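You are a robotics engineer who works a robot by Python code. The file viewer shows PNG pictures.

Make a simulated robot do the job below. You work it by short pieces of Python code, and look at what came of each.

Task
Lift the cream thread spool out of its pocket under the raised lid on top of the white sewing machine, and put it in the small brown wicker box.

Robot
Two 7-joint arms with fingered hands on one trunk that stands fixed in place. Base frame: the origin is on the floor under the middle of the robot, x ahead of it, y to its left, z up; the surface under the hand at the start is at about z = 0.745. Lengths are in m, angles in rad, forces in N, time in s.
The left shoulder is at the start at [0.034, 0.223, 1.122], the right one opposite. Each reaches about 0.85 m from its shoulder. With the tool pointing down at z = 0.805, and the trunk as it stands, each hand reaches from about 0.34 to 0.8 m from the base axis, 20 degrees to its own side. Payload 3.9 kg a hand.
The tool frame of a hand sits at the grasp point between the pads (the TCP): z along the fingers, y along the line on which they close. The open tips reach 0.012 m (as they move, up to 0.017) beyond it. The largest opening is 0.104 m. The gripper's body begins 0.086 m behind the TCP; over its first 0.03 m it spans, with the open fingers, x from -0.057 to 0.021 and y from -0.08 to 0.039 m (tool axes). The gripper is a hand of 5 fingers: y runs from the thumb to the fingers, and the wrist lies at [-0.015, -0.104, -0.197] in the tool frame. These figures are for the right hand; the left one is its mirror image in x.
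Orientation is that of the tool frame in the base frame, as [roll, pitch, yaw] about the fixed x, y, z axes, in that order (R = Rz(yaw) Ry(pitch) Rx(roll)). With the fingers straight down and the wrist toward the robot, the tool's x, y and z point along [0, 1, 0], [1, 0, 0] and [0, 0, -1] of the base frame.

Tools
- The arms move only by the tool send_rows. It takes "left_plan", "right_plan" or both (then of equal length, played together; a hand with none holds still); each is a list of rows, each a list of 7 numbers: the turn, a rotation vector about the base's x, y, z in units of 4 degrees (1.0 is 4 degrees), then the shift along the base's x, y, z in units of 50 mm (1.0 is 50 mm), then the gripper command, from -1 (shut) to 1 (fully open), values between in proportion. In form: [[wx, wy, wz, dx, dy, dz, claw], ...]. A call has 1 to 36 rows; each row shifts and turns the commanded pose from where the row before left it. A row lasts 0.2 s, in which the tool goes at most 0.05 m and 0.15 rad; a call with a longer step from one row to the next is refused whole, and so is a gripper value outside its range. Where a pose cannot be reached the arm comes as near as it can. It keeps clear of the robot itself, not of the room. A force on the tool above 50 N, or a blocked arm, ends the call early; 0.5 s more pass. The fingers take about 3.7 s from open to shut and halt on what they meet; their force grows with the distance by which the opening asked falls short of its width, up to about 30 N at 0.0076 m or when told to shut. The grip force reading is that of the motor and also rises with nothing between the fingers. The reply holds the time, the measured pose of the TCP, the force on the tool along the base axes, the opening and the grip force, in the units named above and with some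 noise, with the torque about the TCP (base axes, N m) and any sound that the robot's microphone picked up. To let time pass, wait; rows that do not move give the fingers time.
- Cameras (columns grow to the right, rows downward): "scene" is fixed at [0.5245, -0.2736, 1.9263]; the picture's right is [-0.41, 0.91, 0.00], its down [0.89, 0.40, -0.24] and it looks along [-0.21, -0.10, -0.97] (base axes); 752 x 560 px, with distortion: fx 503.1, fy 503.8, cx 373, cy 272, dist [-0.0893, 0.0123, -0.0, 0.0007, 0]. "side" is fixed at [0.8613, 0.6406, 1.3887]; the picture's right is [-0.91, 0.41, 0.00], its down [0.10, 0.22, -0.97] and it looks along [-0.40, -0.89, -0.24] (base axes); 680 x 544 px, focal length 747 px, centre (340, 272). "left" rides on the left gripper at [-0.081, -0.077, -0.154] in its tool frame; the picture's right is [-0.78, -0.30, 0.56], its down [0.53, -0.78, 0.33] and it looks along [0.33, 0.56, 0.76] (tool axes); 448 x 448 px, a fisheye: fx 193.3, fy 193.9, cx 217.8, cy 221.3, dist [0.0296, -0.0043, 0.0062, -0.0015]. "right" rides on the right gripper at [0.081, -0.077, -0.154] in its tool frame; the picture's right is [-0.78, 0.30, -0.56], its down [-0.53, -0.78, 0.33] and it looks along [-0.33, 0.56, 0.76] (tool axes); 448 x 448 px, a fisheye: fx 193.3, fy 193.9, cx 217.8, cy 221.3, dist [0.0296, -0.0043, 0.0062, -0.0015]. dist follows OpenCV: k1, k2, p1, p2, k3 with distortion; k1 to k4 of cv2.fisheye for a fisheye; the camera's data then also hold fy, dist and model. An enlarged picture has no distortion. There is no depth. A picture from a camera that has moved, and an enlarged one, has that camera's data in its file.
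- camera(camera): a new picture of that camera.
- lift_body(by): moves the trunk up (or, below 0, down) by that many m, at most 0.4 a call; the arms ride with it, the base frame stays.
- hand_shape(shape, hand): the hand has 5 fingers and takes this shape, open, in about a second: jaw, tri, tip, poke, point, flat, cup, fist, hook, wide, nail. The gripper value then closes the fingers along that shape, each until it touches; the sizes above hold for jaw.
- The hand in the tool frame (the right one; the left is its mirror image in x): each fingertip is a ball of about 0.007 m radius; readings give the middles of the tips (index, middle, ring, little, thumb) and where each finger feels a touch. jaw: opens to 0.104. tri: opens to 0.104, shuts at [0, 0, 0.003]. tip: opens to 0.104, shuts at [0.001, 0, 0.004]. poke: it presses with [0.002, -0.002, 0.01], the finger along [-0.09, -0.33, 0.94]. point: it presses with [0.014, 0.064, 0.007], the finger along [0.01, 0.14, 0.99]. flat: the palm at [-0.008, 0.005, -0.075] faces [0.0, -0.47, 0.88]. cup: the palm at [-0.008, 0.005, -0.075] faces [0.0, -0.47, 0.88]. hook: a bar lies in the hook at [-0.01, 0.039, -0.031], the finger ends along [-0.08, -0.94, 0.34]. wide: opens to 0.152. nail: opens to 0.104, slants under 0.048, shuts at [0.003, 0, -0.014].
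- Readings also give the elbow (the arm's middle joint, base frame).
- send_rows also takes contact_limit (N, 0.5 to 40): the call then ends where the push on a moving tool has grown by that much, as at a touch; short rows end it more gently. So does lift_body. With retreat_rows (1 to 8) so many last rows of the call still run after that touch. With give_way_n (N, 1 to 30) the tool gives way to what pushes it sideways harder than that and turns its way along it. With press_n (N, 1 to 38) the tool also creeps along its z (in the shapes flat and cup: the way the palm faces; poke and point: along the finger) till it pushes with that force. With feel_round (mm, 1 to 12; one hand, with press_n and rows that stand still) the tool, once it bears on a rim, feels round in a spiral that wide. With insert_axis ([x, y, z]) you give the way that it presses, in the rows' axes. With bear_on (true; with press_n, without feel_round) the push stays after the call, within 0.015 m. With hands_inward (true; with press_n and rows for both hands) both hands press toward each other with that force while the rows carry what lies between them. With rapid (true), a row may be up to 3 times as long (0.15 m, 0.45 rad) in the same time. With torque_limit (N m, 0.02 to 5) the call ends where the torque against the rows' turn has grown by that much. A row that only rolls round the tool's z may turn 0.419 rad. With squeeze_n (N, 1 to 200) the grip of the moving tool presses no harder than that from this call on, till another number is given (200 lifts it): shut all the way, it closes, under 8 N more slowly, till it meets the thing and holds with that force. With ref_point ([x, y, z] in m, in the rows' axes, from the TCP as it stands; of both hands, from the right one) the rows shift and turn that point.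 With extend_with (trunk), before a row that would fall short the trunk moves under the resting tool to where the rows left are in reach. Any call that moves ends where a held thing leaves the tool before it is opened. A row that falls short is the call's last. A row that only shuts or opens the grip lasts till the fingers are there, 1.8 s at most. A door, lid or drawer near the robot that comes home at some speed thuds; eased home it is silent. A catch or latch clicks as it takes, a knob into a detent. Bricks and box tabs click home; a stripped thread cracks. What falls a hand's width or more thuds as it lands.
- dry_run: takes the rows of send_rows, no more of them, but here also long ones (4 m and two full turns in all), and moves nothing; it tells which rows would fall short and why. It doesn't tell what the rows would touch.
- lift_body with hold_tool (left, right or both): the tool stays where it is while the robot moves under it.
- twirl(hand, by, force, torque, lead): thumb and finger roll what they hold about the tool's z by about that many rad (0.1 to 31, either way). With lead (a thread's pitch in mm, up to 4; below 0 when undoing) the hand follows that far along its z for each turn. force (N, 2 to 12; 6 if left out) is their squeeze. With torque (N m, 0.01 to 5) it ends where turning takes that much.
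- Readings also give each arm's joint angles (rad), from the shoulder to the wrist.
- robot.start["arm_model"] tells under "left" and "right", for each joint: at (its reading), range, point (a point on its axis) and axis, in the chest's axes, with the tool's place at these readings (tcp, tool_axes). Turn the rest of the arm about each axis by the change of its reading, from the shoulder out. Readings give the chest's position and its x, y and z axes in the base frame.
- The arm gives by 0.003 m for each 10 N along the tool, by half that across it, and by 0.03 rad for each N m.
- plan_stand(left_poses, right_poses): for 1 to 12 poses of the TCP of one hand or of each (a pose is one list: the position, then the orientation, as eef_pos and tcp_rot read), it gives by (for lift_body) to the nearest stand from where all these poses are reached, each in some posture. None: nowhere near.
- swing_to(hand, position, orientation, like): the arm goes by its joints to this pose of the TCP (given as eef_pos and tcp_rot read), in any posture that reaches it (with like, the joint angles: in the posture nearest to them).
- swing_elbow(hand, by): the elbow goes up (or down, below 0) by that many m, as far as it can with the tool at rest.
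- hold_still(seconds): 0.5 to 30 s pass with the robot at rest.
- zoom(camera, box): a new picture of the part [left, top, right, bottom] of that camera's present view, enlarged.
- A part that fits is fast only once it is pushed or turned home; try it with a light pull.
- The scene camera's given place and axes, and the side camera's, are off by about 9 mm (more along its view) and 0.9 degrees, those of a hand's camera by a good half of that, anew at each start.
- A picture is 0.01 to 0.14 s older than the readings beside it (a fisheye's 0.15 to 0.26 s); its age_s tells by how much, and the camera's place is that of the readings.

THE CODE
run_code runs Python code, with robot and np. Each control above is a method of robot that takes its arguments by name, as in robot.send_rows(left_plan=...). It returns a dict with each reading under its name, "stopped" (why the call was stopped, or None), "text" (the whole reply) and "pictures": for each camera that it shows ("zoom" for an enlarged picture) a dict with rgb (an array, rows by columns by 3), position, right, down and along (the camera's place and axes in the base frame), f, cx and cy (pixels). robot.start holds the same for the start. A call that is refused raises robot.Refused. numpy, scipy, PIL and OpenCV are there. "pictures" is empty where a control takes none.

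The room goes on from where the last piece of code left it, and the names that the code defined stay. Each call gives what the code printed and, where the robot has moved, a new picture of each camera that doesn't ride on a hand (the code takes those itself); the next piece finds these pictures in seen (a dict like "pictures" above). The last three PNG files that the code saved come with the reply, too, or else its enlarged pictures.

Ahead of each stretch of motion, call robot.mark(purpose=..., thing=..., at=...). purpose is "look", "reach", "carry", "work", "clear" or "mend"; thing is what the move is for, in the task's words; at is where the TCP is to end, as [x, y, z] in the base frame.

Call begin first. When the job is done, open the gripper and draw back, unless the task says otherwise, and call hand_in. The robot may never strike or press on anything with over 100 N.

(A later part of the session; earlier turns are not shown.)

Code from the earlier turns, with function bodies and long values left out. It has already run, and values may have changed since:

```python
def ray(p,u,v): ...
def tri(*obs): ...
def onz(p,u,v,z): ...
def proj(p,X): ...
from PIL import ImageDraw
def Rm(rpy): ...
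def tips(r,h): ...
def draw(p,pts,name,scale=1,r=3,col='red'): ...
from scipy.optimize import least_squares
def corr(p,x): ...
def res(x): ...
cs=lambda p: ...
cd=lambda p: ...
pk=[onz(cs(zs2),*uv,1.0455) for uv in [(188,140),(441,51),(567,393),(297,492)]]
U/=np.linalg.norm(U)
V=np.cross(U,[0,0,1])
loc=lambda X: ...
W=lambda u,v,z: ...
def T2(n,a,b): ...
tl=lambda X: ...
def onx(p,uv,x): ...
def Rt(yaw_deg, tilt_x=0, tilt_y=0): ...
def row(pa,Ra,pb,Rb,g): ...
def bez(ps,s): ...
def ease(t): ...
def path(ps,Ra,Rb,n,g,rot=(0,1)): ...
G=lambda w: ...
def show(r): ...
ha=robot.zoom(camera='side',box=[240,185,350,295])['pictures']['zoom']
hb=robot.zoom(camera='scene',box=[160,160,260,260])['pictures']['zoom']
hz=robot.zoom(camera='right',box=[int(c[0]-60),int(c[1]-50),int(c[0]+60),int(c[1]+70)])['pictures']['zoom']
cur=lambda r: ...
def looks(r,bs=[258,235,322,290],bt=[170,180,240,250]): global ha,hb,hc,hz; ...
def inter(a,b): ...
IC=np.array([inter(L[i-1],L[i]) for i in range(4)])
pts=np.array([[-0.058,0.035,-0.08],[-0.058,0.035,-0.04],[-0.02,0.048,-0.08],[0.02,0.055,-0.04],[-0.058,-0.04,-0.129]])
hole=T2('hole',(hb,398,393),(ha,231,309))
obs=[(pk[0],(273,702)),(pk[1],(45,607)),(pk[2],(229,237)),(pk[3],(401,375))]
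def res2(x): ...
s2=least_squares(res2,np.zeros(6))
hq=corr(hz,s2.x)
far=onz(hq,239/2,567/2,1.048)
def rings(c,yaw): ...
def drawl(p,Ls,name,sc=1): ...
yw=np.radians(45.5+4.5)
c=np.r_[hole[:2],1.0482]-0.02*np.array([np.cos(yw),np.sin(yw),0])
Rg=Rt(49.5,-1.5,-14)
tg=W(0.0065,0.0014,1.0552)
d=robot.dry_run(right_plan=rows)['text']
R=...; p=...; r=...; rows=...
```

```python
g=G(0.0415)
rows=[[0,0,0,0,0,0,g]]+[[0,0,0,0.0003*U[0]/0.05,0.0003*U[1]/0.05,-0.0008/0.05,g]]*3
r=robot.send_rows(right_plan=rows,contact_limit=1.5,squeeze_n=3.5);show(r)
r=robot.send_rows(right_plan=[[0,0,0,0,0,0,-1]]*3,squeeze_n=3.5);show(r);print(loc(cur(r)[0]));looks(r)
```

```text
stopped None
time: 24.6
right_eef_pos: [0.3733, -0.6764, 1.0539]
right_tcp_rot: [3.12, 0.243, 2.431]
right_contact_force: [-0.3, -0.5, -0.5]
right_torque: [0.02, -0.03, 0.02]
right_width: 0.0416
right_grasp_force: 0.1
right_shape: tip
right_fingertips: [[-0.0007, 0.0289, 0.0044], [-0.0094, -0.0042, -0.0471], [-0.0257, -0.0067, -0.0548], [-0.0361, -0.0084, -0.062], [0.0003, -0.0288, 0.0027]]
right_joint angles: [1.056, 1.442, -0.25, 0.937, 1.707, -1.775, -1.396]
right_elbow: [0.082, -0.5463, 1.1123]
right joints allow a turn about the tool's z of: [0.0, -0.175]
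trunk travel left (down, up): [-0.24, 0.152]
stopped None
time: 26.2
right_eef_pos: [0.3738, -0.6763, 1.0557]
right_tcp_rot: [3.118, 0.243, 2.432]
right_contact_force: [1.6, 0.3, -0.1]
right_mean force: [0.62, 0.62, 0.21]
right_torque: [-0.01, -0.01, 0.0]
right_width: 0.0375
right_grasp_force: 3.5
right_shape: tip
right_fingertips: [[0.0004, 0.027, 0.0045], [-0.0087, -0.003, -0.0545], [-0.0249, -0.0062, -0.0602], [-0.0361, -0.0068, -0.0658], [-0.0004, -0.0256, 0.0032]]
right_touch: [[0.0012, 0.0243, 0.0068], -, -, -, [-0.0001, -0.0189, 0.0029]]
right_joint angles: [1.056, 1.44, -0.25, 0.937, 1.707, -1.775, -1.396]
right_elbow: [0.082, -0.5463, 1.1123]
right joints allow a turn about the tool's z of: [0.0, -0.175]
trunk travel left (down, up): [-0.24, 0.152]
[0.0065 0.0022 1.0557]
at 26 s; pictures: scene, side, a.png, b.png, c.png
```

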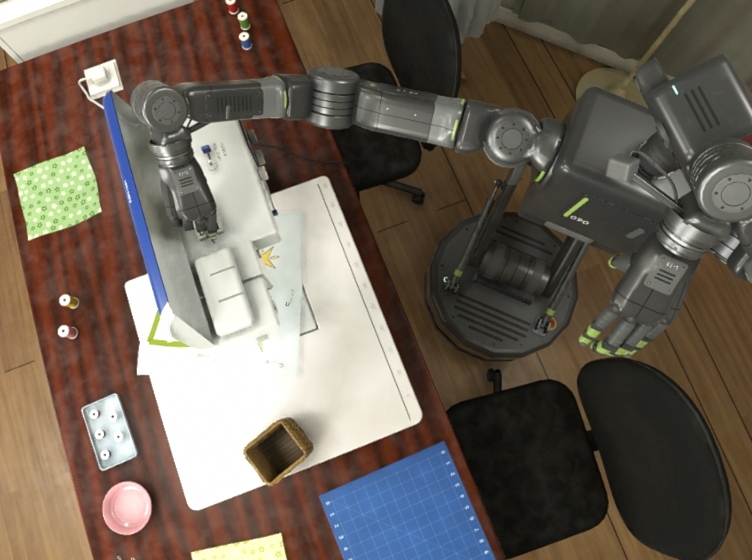

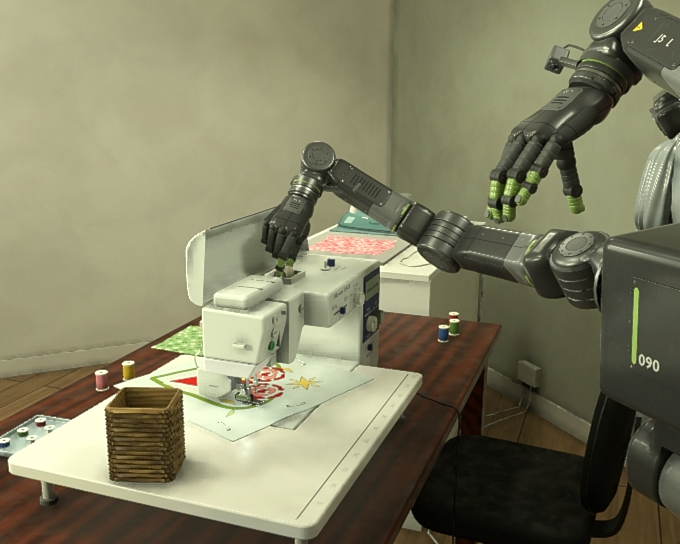

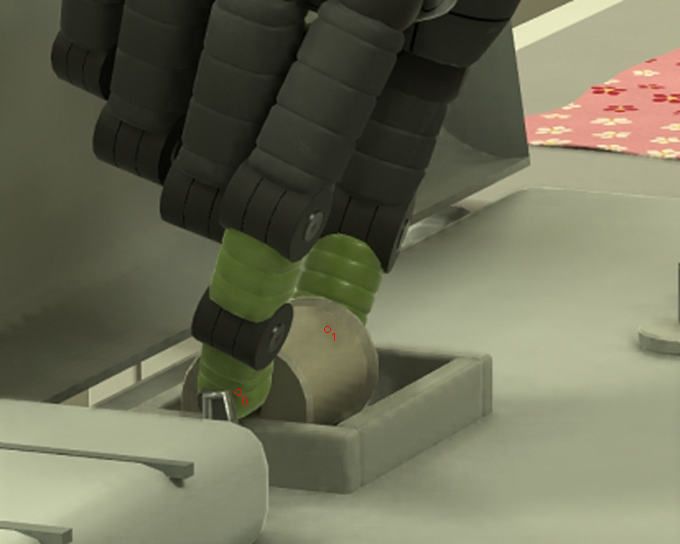

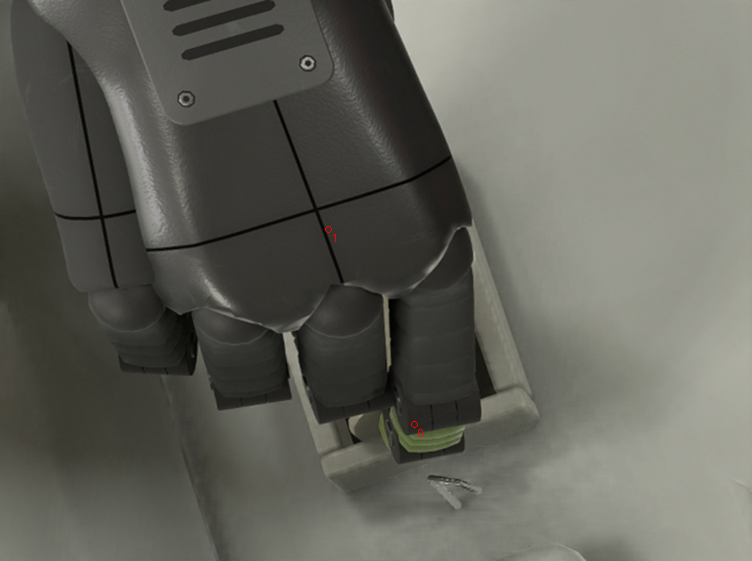

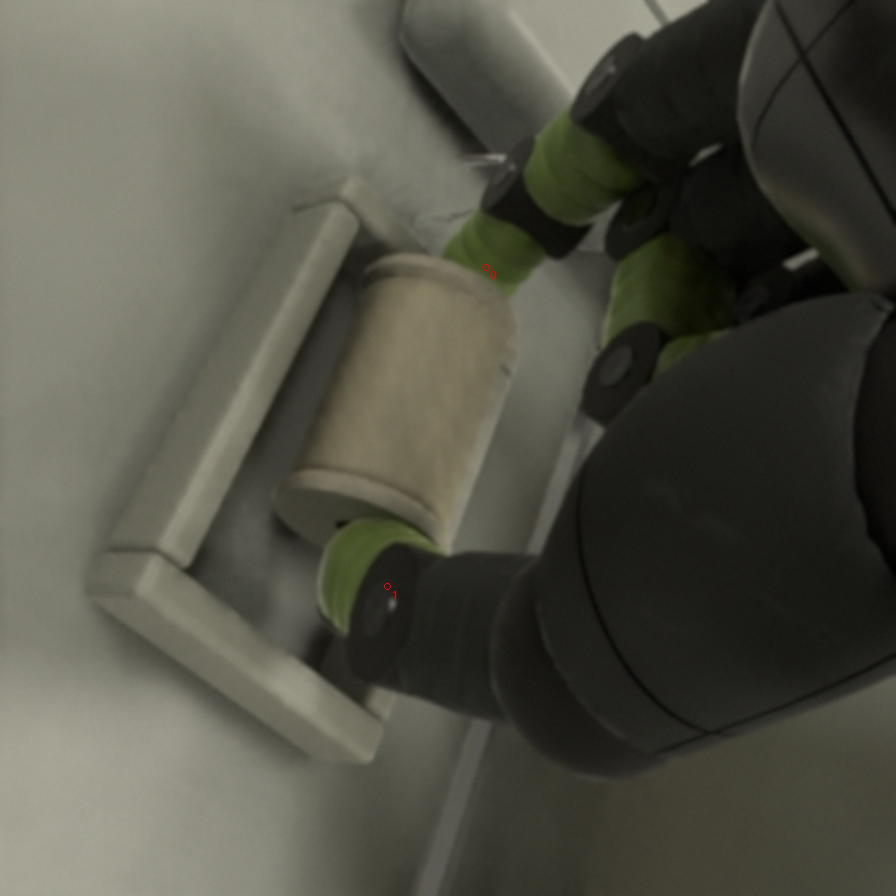

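```python
robot.mark(purpose='carry',thing='cream thread spool',at=[0.699,-0.391,0.94])
dv=np.array([0,0,1.])-0.2*U-0.15*V
rows=[[0,0,0,*[float(x) for x in dv*d/0.05],-1] for d in (0.001,0.0015,0.0015,0.0015,0.001,0,0)]
r=robot.send_rows(right_plan=rows);show(r);print(loc(cur(r)[0]));looks(r)
```

```text
stopped None
time: 27.7
right_eef_pos: [0.3722, -0.676, 1.0614]
right_tcp_rot: [3.118, 0.243, 2.432]
right_contact_force: [-0.5, -0.2, -0.4]
right_mean force: [-0.24, -0.32, -0.23]
right_torque: [-0.02, 0.03, -0.01]
right_width: 0.0372
right_grasp_force: 3.6
right_shape: tip
right_fingertips: [[0.001, 0.0252, 0.0042], [-0.0087, -0.003, -0.0545], [-0.0241, -0.0063, -0.062], [-0.037, -0.0069, -0.0676], [0.0003, -0.0262, 0.0031]]
right_touch: [[0.0004, 0.0222, 0.0037], -, -, -, [0.0006, -0.0191, 0.0027]]
right_joint angles: [1.08, 1.44, -0.248, 0.937, 1.693, -1.796, -1.391]
right_elbow: [0.0852, -0.5429, 1.1095]
right joints allow a turn about the tool's z of: [0.0, -0.175]
trunk travel left (down, up): [-0.24, 0.152]
[0.0056 0.0009 1.0614]
at 28 s; pictures: scene, side, a.png, b.png, c.png
```

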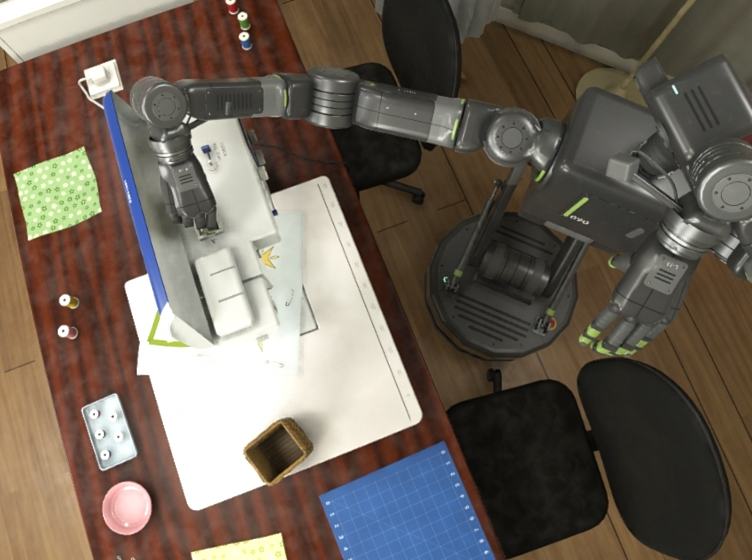

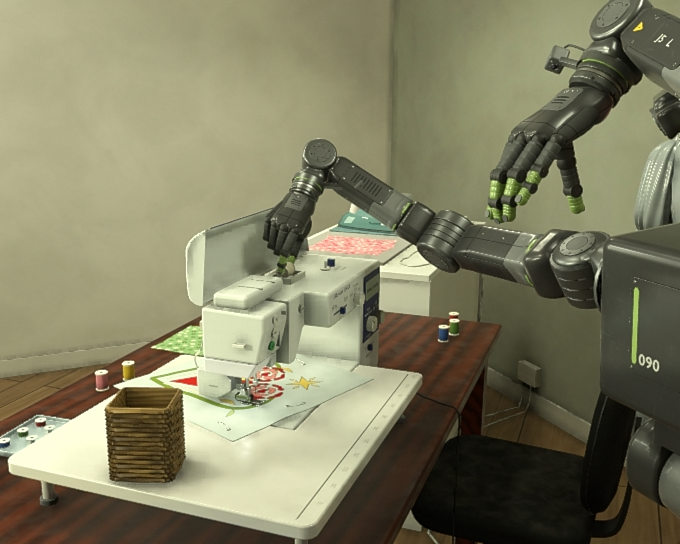

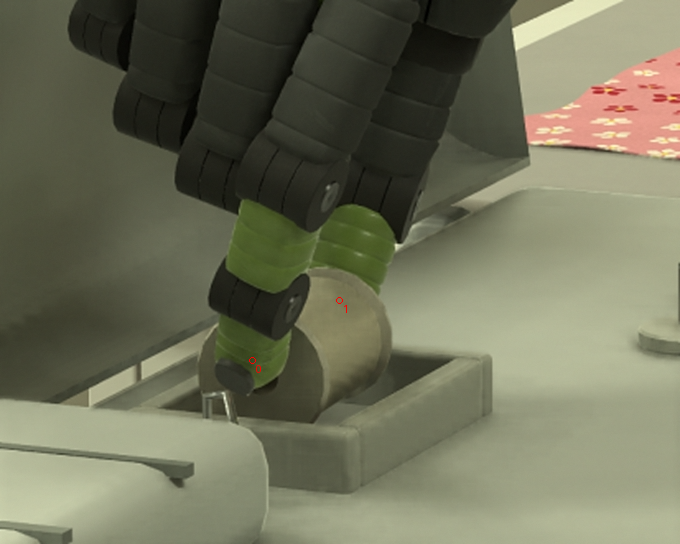

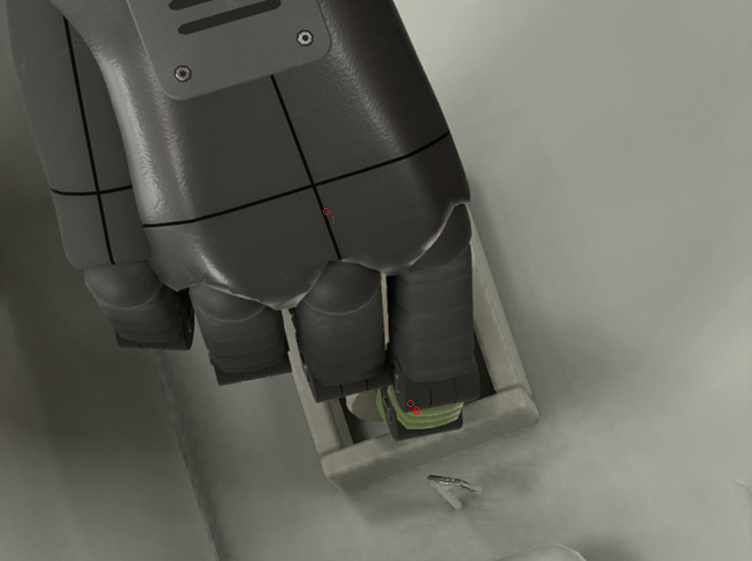

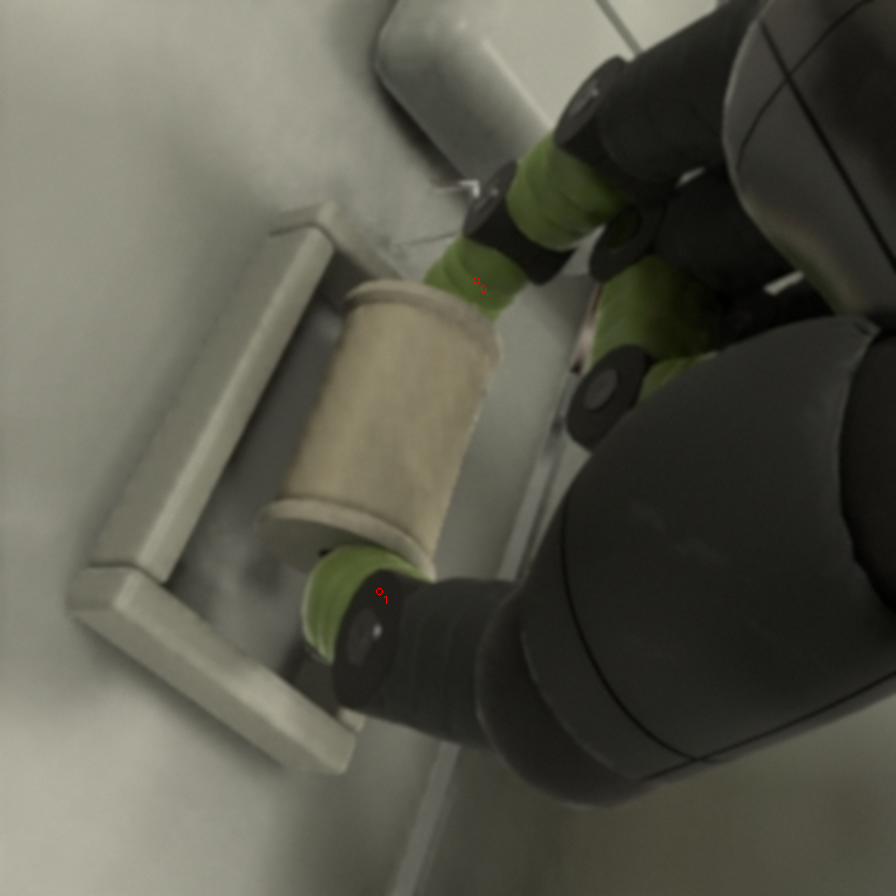

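```python
p,R=cur(r)
R1=Rt(44,-1.5,-14)
rows,_=path([p,p+[0,0,0.015],p+[0,0,0.028]-0.006*V],R,R1,10,-1,rot=(0.2,1))
print(robot.dry_run(right_plan=rows)['text'])
r=robot.send_rows(right_plan=rows);show(r);print(loc(cur(r)[0]));looks(r,bs=[258,228,322,283])
```

```text
every row is in reach
right fingertips at the last pose, as now bent (base frame): [[0.387, -0.653, 1.085], [0.362, -0.671, 1.143], [0.369, -0.683, 1.155], [0.375, -0.691, 1.162], [0.35, -0.69, 1.085]]
stopped None
time: 29.9
right_eef_pos: [0.3669, -0.6707, 1.0875]
right_tcp_rot: [3.112, 0.241, 2.338]
right_contact_force: [0.0, -0.4, -0.6]
right_torque: [-0.01, -0.03, -0.02]
right_width: 0.0372
right_grasp_force: 3.6
right_shape: tip
right_fingertips: [[0.001, 0.0252, 0.0042], [-0.0087, -0.003, -0.0545], [-0.0241, -0.0063, -0.062], [-0.037, -0.0069, -0.0676], [0.0003, -0.0262, 0.0031]]
right_touch: [[0.0007, 0.0205, 0.0036], -, -, -, [0.0004, -0.0187, 0.0027]]
right_joint angles: [1.122, 1.459, -0.232, 0.998, 1.665, -1.796, -1.255]
right_elbow: [0.0801, -0.5487, 1.117]
right joints allow a turn about the tool's z of: [4.363, -0.175]
trunk travel left (down, up): [-0.24, 0.152]
[ 0.0057 -0.0066  1.0875]
at 30 s; pictures: scene, side, a.png, b.png, c.png
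```

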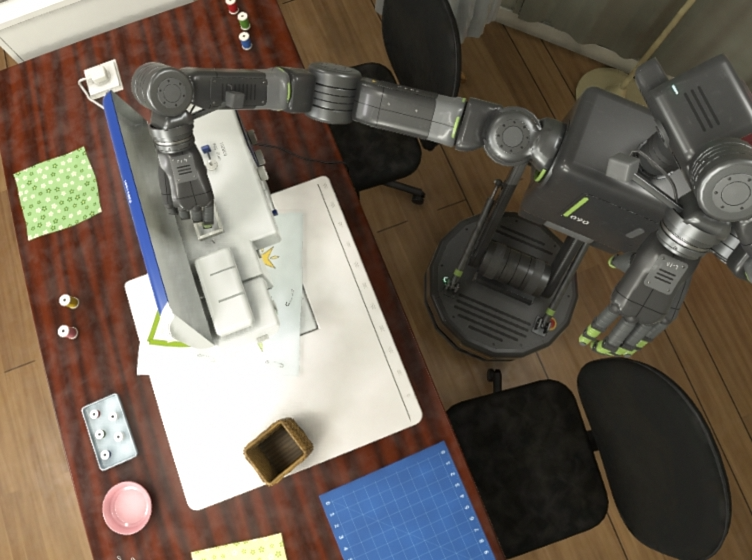

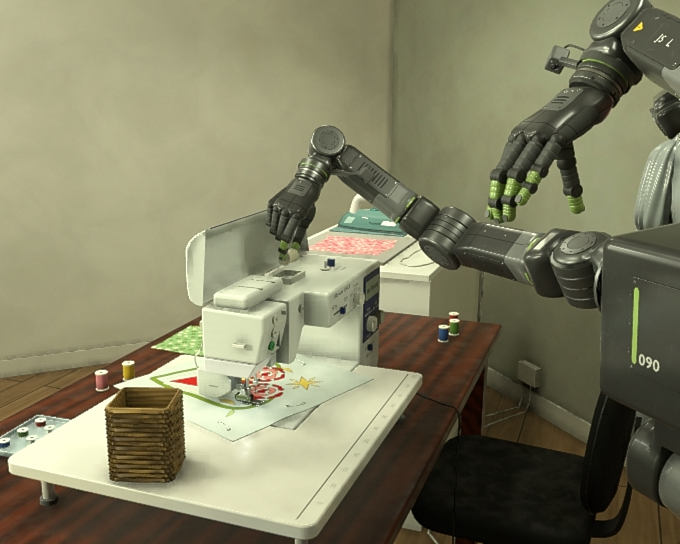

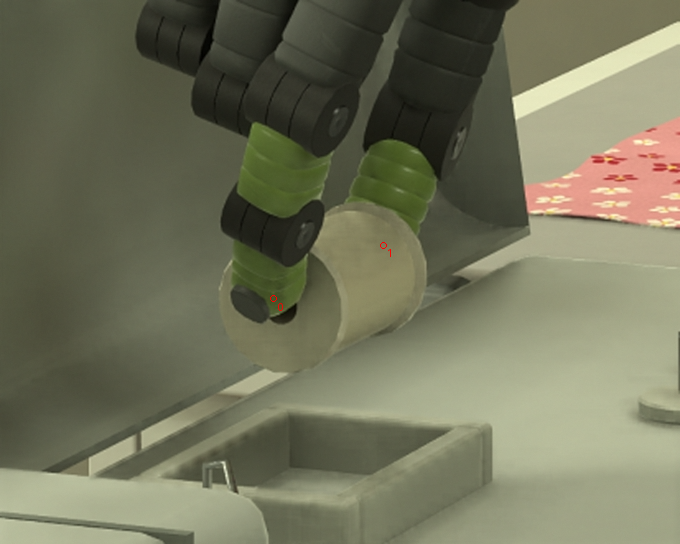

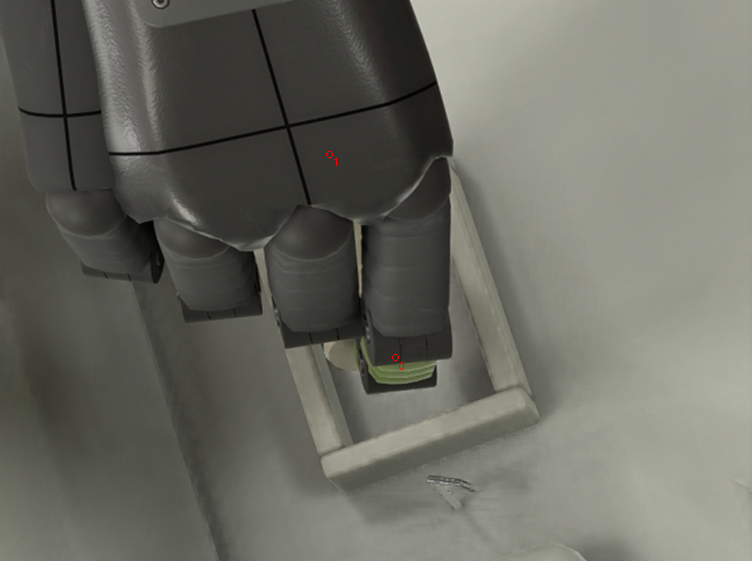

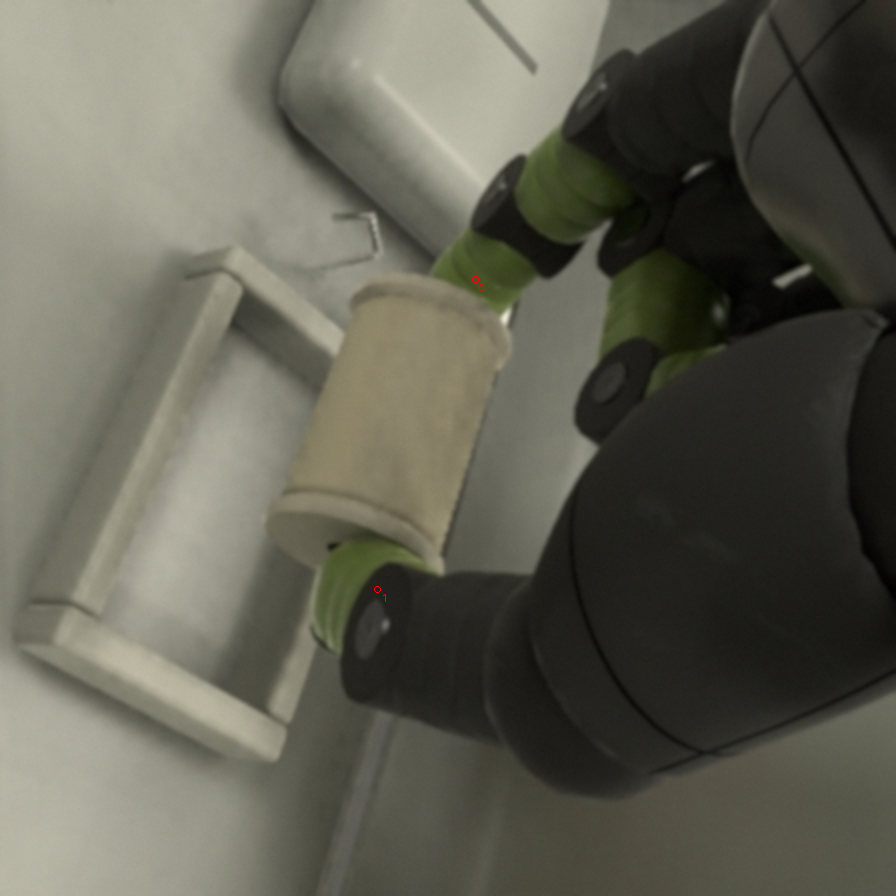

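```python
from scipy.optimize import minimize
sph=[]
def cap(a,b,ra,rb,n=6):
    for t in np.linspace(0,1,n): sph.append([*(np.array(a)*(1-t)+np.array(b)*t),ra*(1-t)+rb*t])
def jnt(c,rad,hl):
    for s in(-1,1):
        for t in np.linspace(0,2*np.pi,12,endpoint=False): sph.append([c[0]+s*(hl-.001),c[1]+(rad-.001)*np.cos(t),c[2]+(rad-.001)*np.sin(t),0.001])
it,iD,iP,iM=(0.0005,0.030,0.004),(0.002,0.0365,-0.0115),(0.0045,0.041,-0.035),(0.012,0.029,-0.08)
cap(it,iD,.007,.0075);cap(iD,iP,.008,.008);cap(iP,iM,.0085,.009);jnt(iD,.007,.0085);jnt(iP,.008,.0095)
tt,tI,tM=(0,-0.031,0.003),(0.002,-0.0385,-0.018),(0,-0.04,-0.051)
cap(tt,tI,.008,.009);cap(tI,tM,.0095,.011);jnt(tI,.0085,.01)
for Pp,D in(((-0.012,0.033,-0.034),(-0.008,0.004,-0.032)),((-0.032,0.022,-0.038),(-0.026,-0.002,-0.04)),((-0.046,0.018,-0.05),(-0.04,-0.002,-0.05))):
    cap(Pp,D,.0085,.008);jnt(Pp,.008,.0095);cap(Pp,np.array(Pp)+[0.004,0,-0.045],.009,.009)
sph=np.array(sph)
BC=IC.mean(0);e1=(IC[2]-IC[1])+(IC[3]-IC[0]);e1/=np.linalg.norm(e1);e2=np.array([-e1[1],e1[0]]);print(np.degrees(np.arctan2(e1[1],e1[0])))
def clear(pp,RR,ha_=0.040,hb_=0.034,top=0.963):
    X=pp+sph[:,:3]@RR.T;a=(X[:,:2]-BC)@e1;b=(X[:,:2]-BC)@e2
    m=np.minimum(ha_-abs(a),hb_-abs(b));h=X[:,2]-top
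    d=np.where(h>0,np.hypot(np.maximum(m,0),h),np.where(m>0,m,np.maximum(m,h)))
    return (d-sph[:,3]).min()
for z in (0.96,0.955,0.95,0.945,0.94,0.935):
    best=None
    for s in range(12):
        rng=np.random.default_rng(s)
        f=lambda x:-min(clear(np.r_[BC+x[:2]/1000,z+dz],Rt(x[2],x[3],x[4])) for dz in(0,0.006,0.012))*1000+0.001*(x[3]**2+x[4]**2)
        o=minimize(f,np.array([0,0,14,0,0])+rng.normal(size=5)*[2,2,4,10,10],method='Nelder-Mead')
        if best is None or o.fun<best.fun: best=o
    print(z,round(-best.fun,1),best.x.round(1))
```

```text
-25.56642036879093
0.96 4.7 [ 0.1  0.4 13.4 -1.   8.1]
0.955 2.7 [-3.2 -1.2 11.7  5.   7.6]
0.95 2.4 [-3.2 -1.9 11.6  9.   3.7]
0.945 0.4 [-1.2 -1.9 11.8  8.1  1.9]
0.94 -0.9 [  5.5  -1.4  12.5 -10.2  -3. ]
0.935 -1.0 [ 4.3 -1.9 12.7 -5.2 -3.8]
at 30 s; pictures: none, as the robot has not moved
```

```python
Rb=Rt(12,7,2);fin=np.r_[BC+[-0.0022,-0.0015],0.950]
robot.mark(purpose='carry',thing='cream thread spool',at=[float(x) for x in fin])
p,R=cur(r);ab=fin+[0,0,0.048]
rows,poses=path([p,W(0.03,-0.06,1.135),W(0.36,-0.10,1.14),fin+[0,0,0.14],ab],R,Rb,28,-1,rot=(0,0.85))
print(np.linalg.norm(np.array(rows)[:,3:6],axis=1).max())
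for pp,RR in poses[::2]:
    Ls=np.array([loc(X) for X in pp+pts@RR.T]);print(loc(pp),'max v',Ls[:,1].max().round(3),'at u',Ls[Ls[:,1].argmax(),0].round(3))
d=robot.dry_run(right_plan=rows)['text'];print(d)
ok=all(not(l[0]<0.26 and l[1]>0.05) for pp,RR in poses for l in [loc(X) for X in pp+pts@RR.T]) and all(pp[2]>1.10 for pp,_ in poses if 0.04<loc(pp)[0]<0.28)
print(ok)
if ok and d.startswith('every'):
    r=robot.send_rows(right_plan=rows);show(r);print(cur(r)[0]-ab)
    looks(r,bs=[85,320,205,430],bt=[215,400,325,500])
```

```text
0.7134737572195543
[ 0.0061 -0.0074  1.0882] max v 0.04 at u 0.038
[ 0.0106 -0.0133  1.0933] max v 0.036 at u 0.042
[ 0.0256 -0.0237  1.1017] max v 0.028 at u 0.055
[ 0.0575 -0.0358  1.1108] max v 0.019 at u 0.085
[ 0.1084 -0.0462  1.118 ] max v 0.012 at u 0.132
[ 0.1738 -0.0509  1.121 ] max v 0.01 at u 0.194
[ 0.2447 -0.0473  1.1181] max v 0.017 at u 0.261
[ 0.3108 -0.035   1.1085] max v 0.032 at u 0.322
[ 0.364  -0.0168  1.0926] max v 0.053 at u 0.375
[0.4008 0.0029 1.072 ] max v 0.075 at u 0.408
[0.422  0.0193 1.0492] max v 0.093 at u 0.427
[0.4317 0.0295 1.0272] max v 0.105 at u 0.435
[0.4348 0.0338 1.0095] max v 0.109 at u 0.438
[0.4353 0.0345 0.9994] max v 0.11 at u 0.439
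every row is in reach
right fingertips at the last pose, as now bent (base frame): [[0.723, -0.387, 0.992], [0.704, -0.403, 1.052], [0.706, -0.419, 1.06], [0.708, -0.431, 1.065], [0.673, -0.399, 0.999]]
True
stopped None
time: 36.6
right_eef_pos: [0.6976, -0.3932, 0.9993]
right_tcp_rot: [-3.018, -0.032, 1.775]
right_contact_force: [-0.2, -0.4, 0.2]
right_torque: [0.04, 0.01, 0.0]
right_width: 0.0366
right_grasp_force: 3.3
right_shape: tip
right_fingertips: [[0.0, 0.0254, 0.0044], [-0.0087, -0.003, -0.0545], [-0.0241, -0.0063, -0.062], [-0.037, -0.0069, -0.0676], [0.0003, -0.0262, 0.0031]]
right_touch: [[-0.0003, 0.0195, 0.004], -, -, -, [0.0004, -0.0195, 0.0029]]
right_joint angles: [1.681, 0.424, -0.654, 0.307, 0.915, -1.372, -0.422]
right_elbow: [0.3361, -0.3485, 1.1442]
right joints allow a turn about the tool's z of: [1.222, 0.0]
trunk travel left (down, up): [-0.24, 0.152]
[ 0.0003 -0.0002  0.0013]
at 37 s; pictures: scene, side, a.png, b.png, c.png
```

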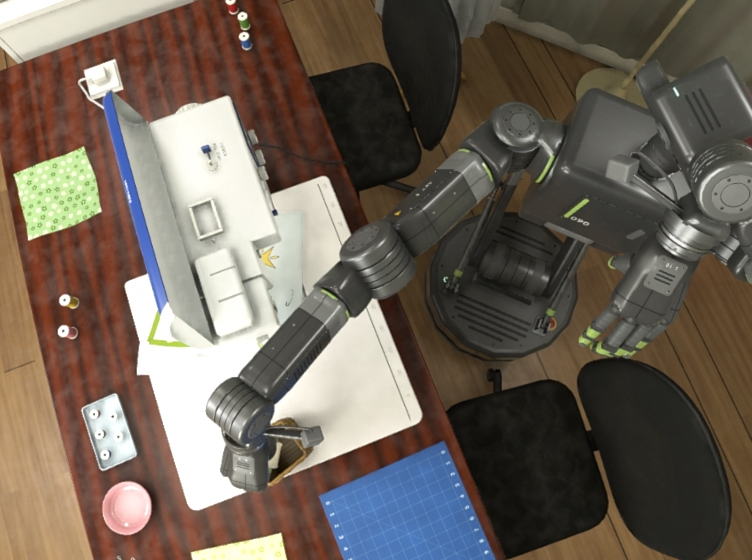

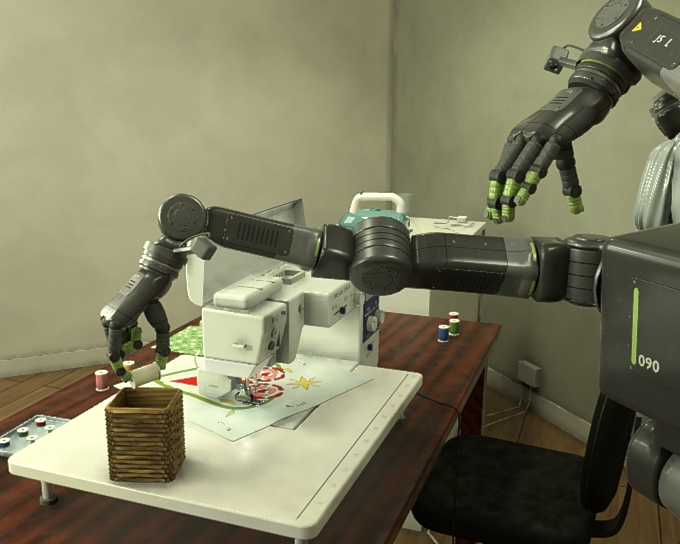

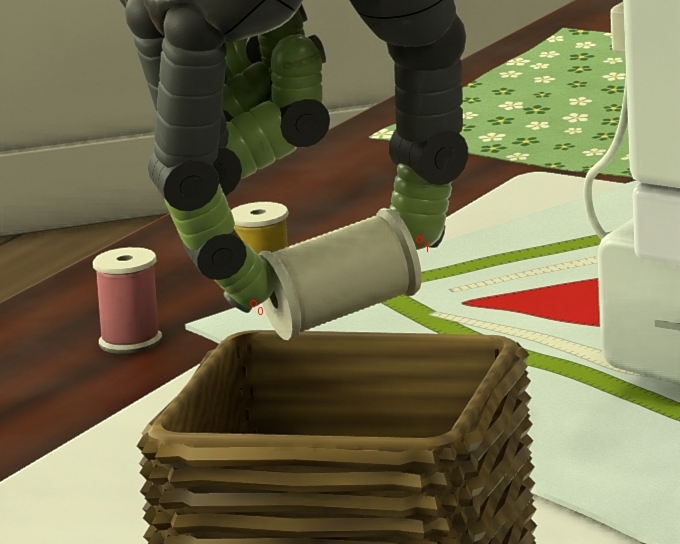

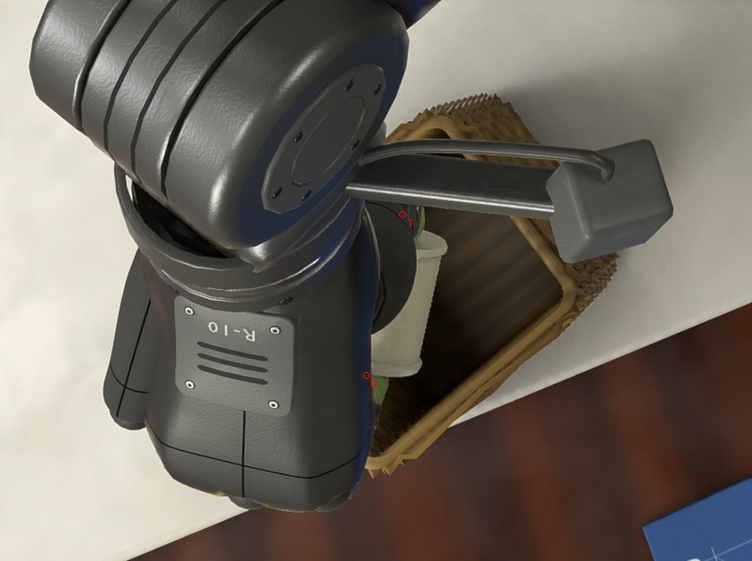

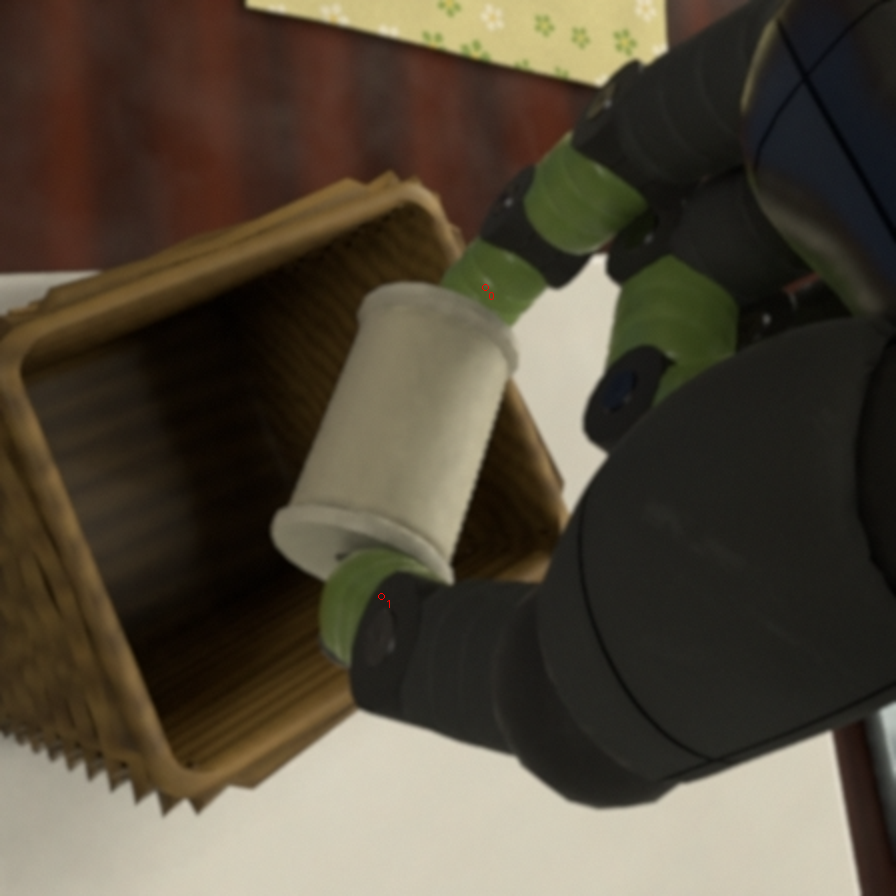

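```python
a=T2('itip',(hb,370,383),(ha,254,286));b=T2('ttip',(hb,404,217),(ha,419,224))
T=tips(r,'right');print(a-T[0],b-T[4]);off2=(a+b)/2-(T[0]+T[4])/2
p,R=cur(r)
def cyl(c,rad,hl):
    t=np.linspace(0,2*np.pi,30)
    return [p+off2+(np.array(c)+np.c_[np.full(30,s*hl),rad*np.cos(t),rad*np.sin(t)])@R.T for s in(-1,1)]
t=np.linspace(0,2*np.pi,30)
Ls=cyl((0.002,0.0335,-0.0115),.007,.0085)+cyl((0.0045,0.0395,-0.035),.008,.0095)+cyl((0.002,-0.035,-0.018),.0085,.01)
Ls+=[p+off2+(np.array([0.0012,s*0.0195,0.0085])+np.c_[0.0135*np.cos(t),0*t,0.0135*np.sin(t)])@R.T for s in(-1,1)]
Ls+=[np.array([np.r_[BC+i*0.04*e1+j*0.034*e2,0.961] for i,j in((1,1),(1,-1),(-1,-1),(-1,1),(1,1))])]
drawl(cd(ha),Ls,'a.png');drawl(cs(hb),Ls,'b.png')
for z in (0.96,0.955,0.95,0.945): print(z,clear(np.r_[(p+off2)[:2],z],R),clear(np.r_[fin[:2],z],R))
print(robot.dry_run(right_plan=[row(p,R,fin-off2,R,-1)])['text'],fin-off2)
```

```text
itip [ 0.7218 -0.3851  0.9983] [0.4581 0.0465 0.9983] 0.0003
ttip [ 0.6716 -0.3969  1.0048] [0.4145 0.0189 1.0048] 0.0002
[0.0001 0.0029 0.0065] [-0.0002  0.0014  0.0054]
0.96 0.0004326393990680365 0.0021963710459600052
0.955 -0.00033146358014507406 0.001506389483835983
0.95 -0.00033146358014507406 0.001506389483835983
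0.945 -0.0014724351377006983 -0.0009110487707697989
every row is in reach
right fingertips at the last pose, as now bent (base frame): [[0.722, -0.39, 0.937], [0.704, -0.405, 0.997], [0.705, -0.421, 1.005], [0.707, -0.433, 1.01], [0.673, -0.4, 0.944]] [ 0.6973 -0.3951  0.9441]
at 37 s; pictures: scene, side, a.png, b.png
```

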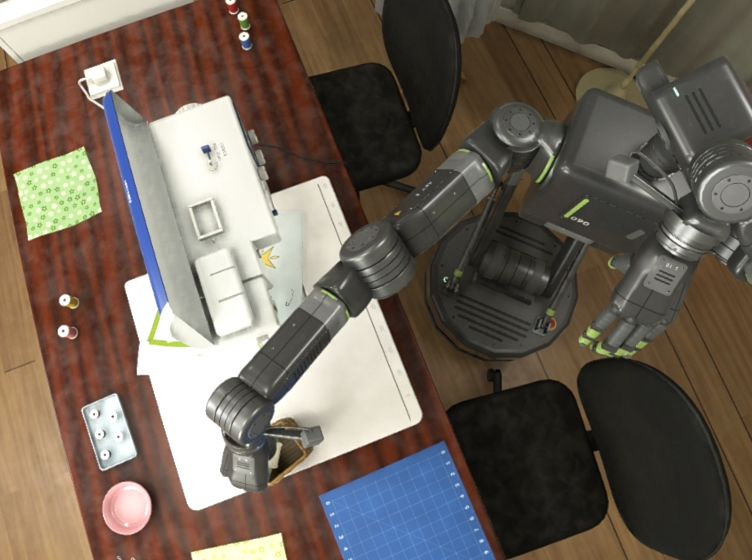

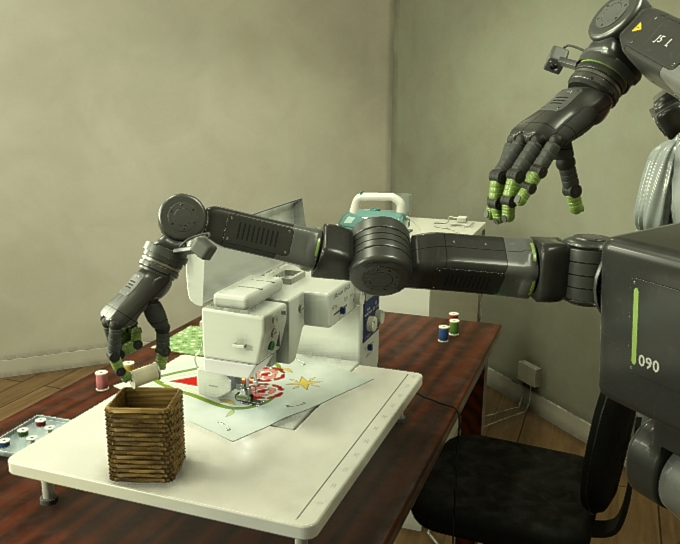

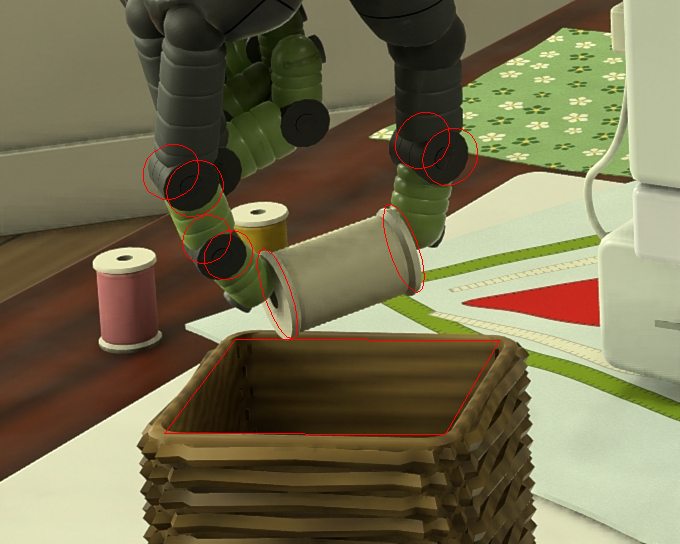

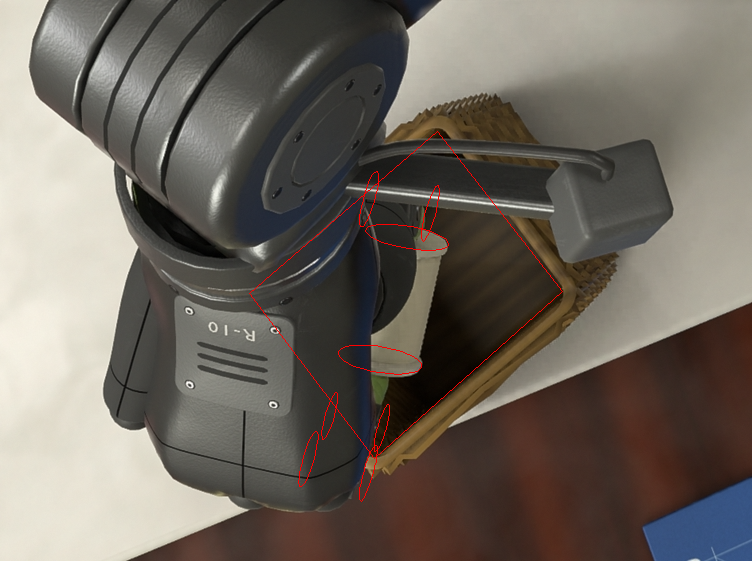

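```python
tg=fin-off2
rows,_=path([p,np.r_[tg[:2],0.985],np.r_[tg[:2],0.965],tg],R,R,12,-1)
r=robot.send_rows(right_plan=rows,contact_limit=1.5);show(r);print(cur(r)[0]-tg)
looks(r,bs=[85,330,205,440],bt=[215,400,325,500])
```

```text
stopped None
time: 39.7
right_eef_pos: [0.6967, -0.3951, 0.9439]
right_tcp_rot: [-3.018, -0.032, 1.775]
right_contact_force: [-0.3, -0.2, -0.2]
right_torque: [0.02, -0.01, 0.02]
right_width: 0.0347
right_grasp_force: 3.5
right_shape: tip
right_fingertips: [[0.0002, 0.0259, 0.0035], [-0.0087, -0.003, -0.0545], [-0.0241, -0.0063, -0.062], [-0.037, -0.0069, -0.0676], [-0.0005, -0.025, 0.0022]]
right_touch: [[-0.0002, 0.0216, 0.004], -, -, -, [0.0, -0.0186, 0.0029]]
right_joint angles: [1.532, 0.466, -0.625, 0.433, 0.923, -1.325, -0.393]
right_elbow: [0.3319, -0.3617, 1.0997]
right joints allow a turn about the tool's z of: [1.222, 0.0]
trunk travel left (down, up): [-0.24, 0.152]
[-0.0006  0.     -0.0002]
at 40 s; pictures: scene, side, a.png, b.png, c.png
```

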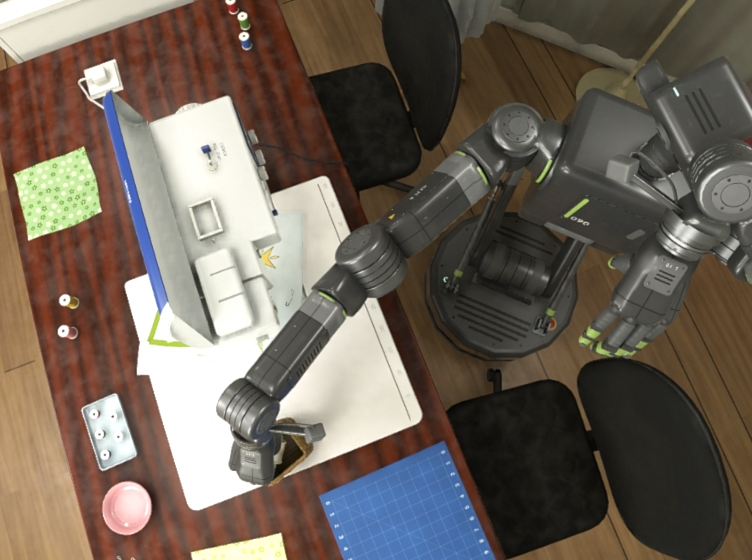

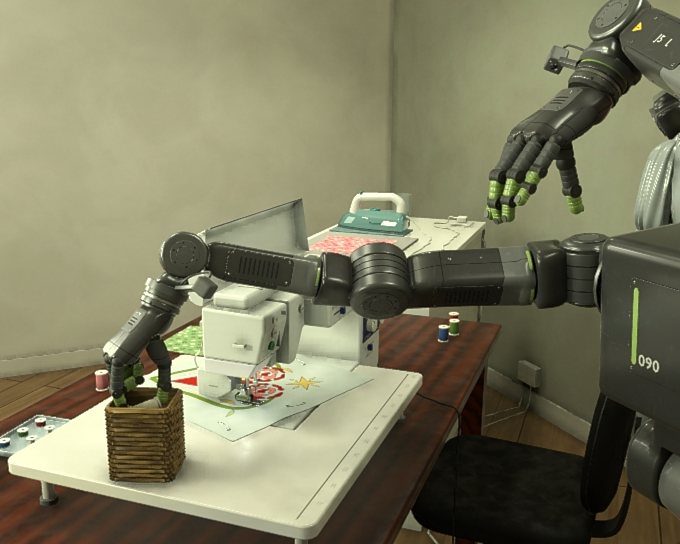

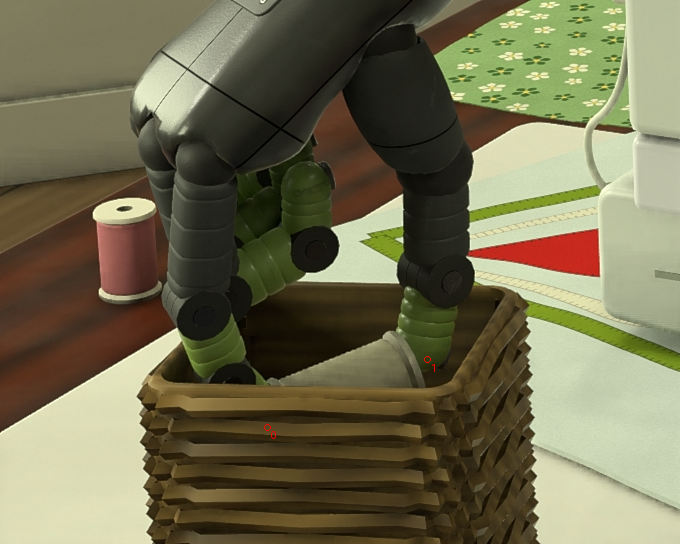

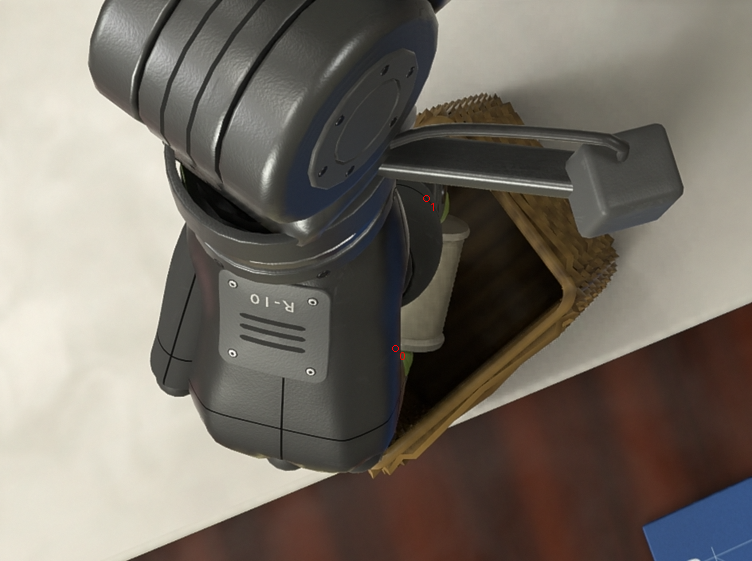

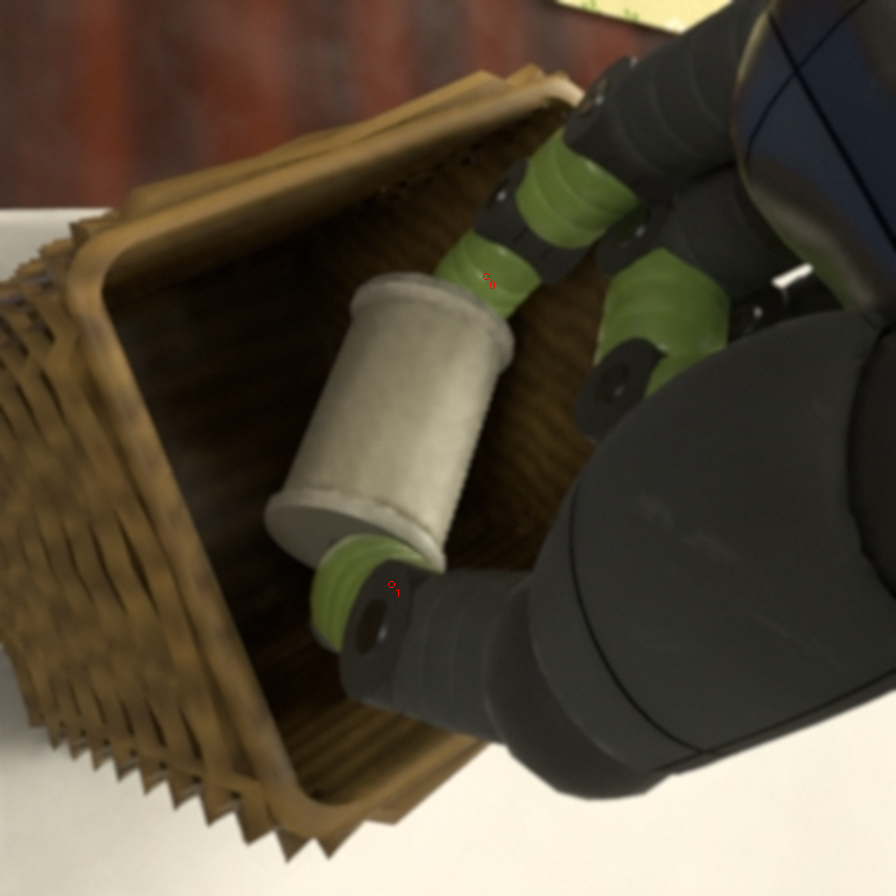

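```python
r=robot.send_rows(right_plan=[[0,0,0,0,0,-d/0.05,-1] for d in (0.002,0.002,0.001)],contact_limit=1.5);show(r)
p,R=cur(r)
robot.mark(purpose='clear',thing='cream thread spool',at=[0.60,-0.33,1.12])
r=robot.send_rows(right_plan=[[0,0,0,0,0,0,G(0.046)]]*3);show(r)
looks(r,bs=[85,330,205,440],bt=[215,400,325,500])
```

```text
stopped None
time: 40.7
right_eef_pos: [0.6975, -0.393, 0.938]
right_tcp_rot: [-3.018, -0.034, 1.774]
right_contact_force: [0.0, 0.5, -0.2]
right_torque: [-0.01, 0.02, 0.0]
right_width: 0.0347
right_grasp_force: 3.2
right_shape: tip
right_fingertips: [[0.0002, 0.0259, 0.0035], [-0.0087, -0.003, -0.0545], [-0.0241, -0.0063, -0.062], [-0.037, -0.0069, -0.0676], [-0.0005, -0.025, 0.0022]]
right_touch: [[-0.0001, 0.021, 0.0044], -, -, -, [0.0, -0.0191, 0.003]]
right_joint angles: [1.522, 0.464, -0.623, 0.433, 0.923, -1.314, -0.394]
right_elbow: [0.331, -0.3592, 1.0973]
right joints allow a turn about the tool's z of: [1.222, 0.0]
trunk travel left (down, up): [-0.24, 0.152]
stopped None
time: 42.6
right_eef_pos: [0.6974, -0.3932, 0.9382]
right_tcp_rot: [-3.018, -0.034, 1.773]
right_contact_force: [0.5, 0.6, -0.3]
right_mean force: [0.02, -0.04, -0.03]
right_torque: [0.0, 0.0, 0.0]
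right_width: 0.0443
right_grasp_force: 0.0
right_shape: tip
right_fingertips: [[0.0003, 0.0294, 0.004], [-0.0096, -0.0037, -0.0477], [-0.0247, -0.0074, -0.0548], [-0.0376, -0.0081, -0.0613], [0.0005, -0.0311, 0.0037]]
right_joint angles: [1.524, 0.464, -0.623, 0.433, 0.923, -1.314, -0.394]
right_elbow: [0.331, -0.3592, 1.0973]
right joints allow a turn about the tool's z of: [1.222, 0.0]
trunk travel left (down, up): [-0.24, 0.152]
at 43 s; pictures: scene, side, a.png, b.png, c.png
```

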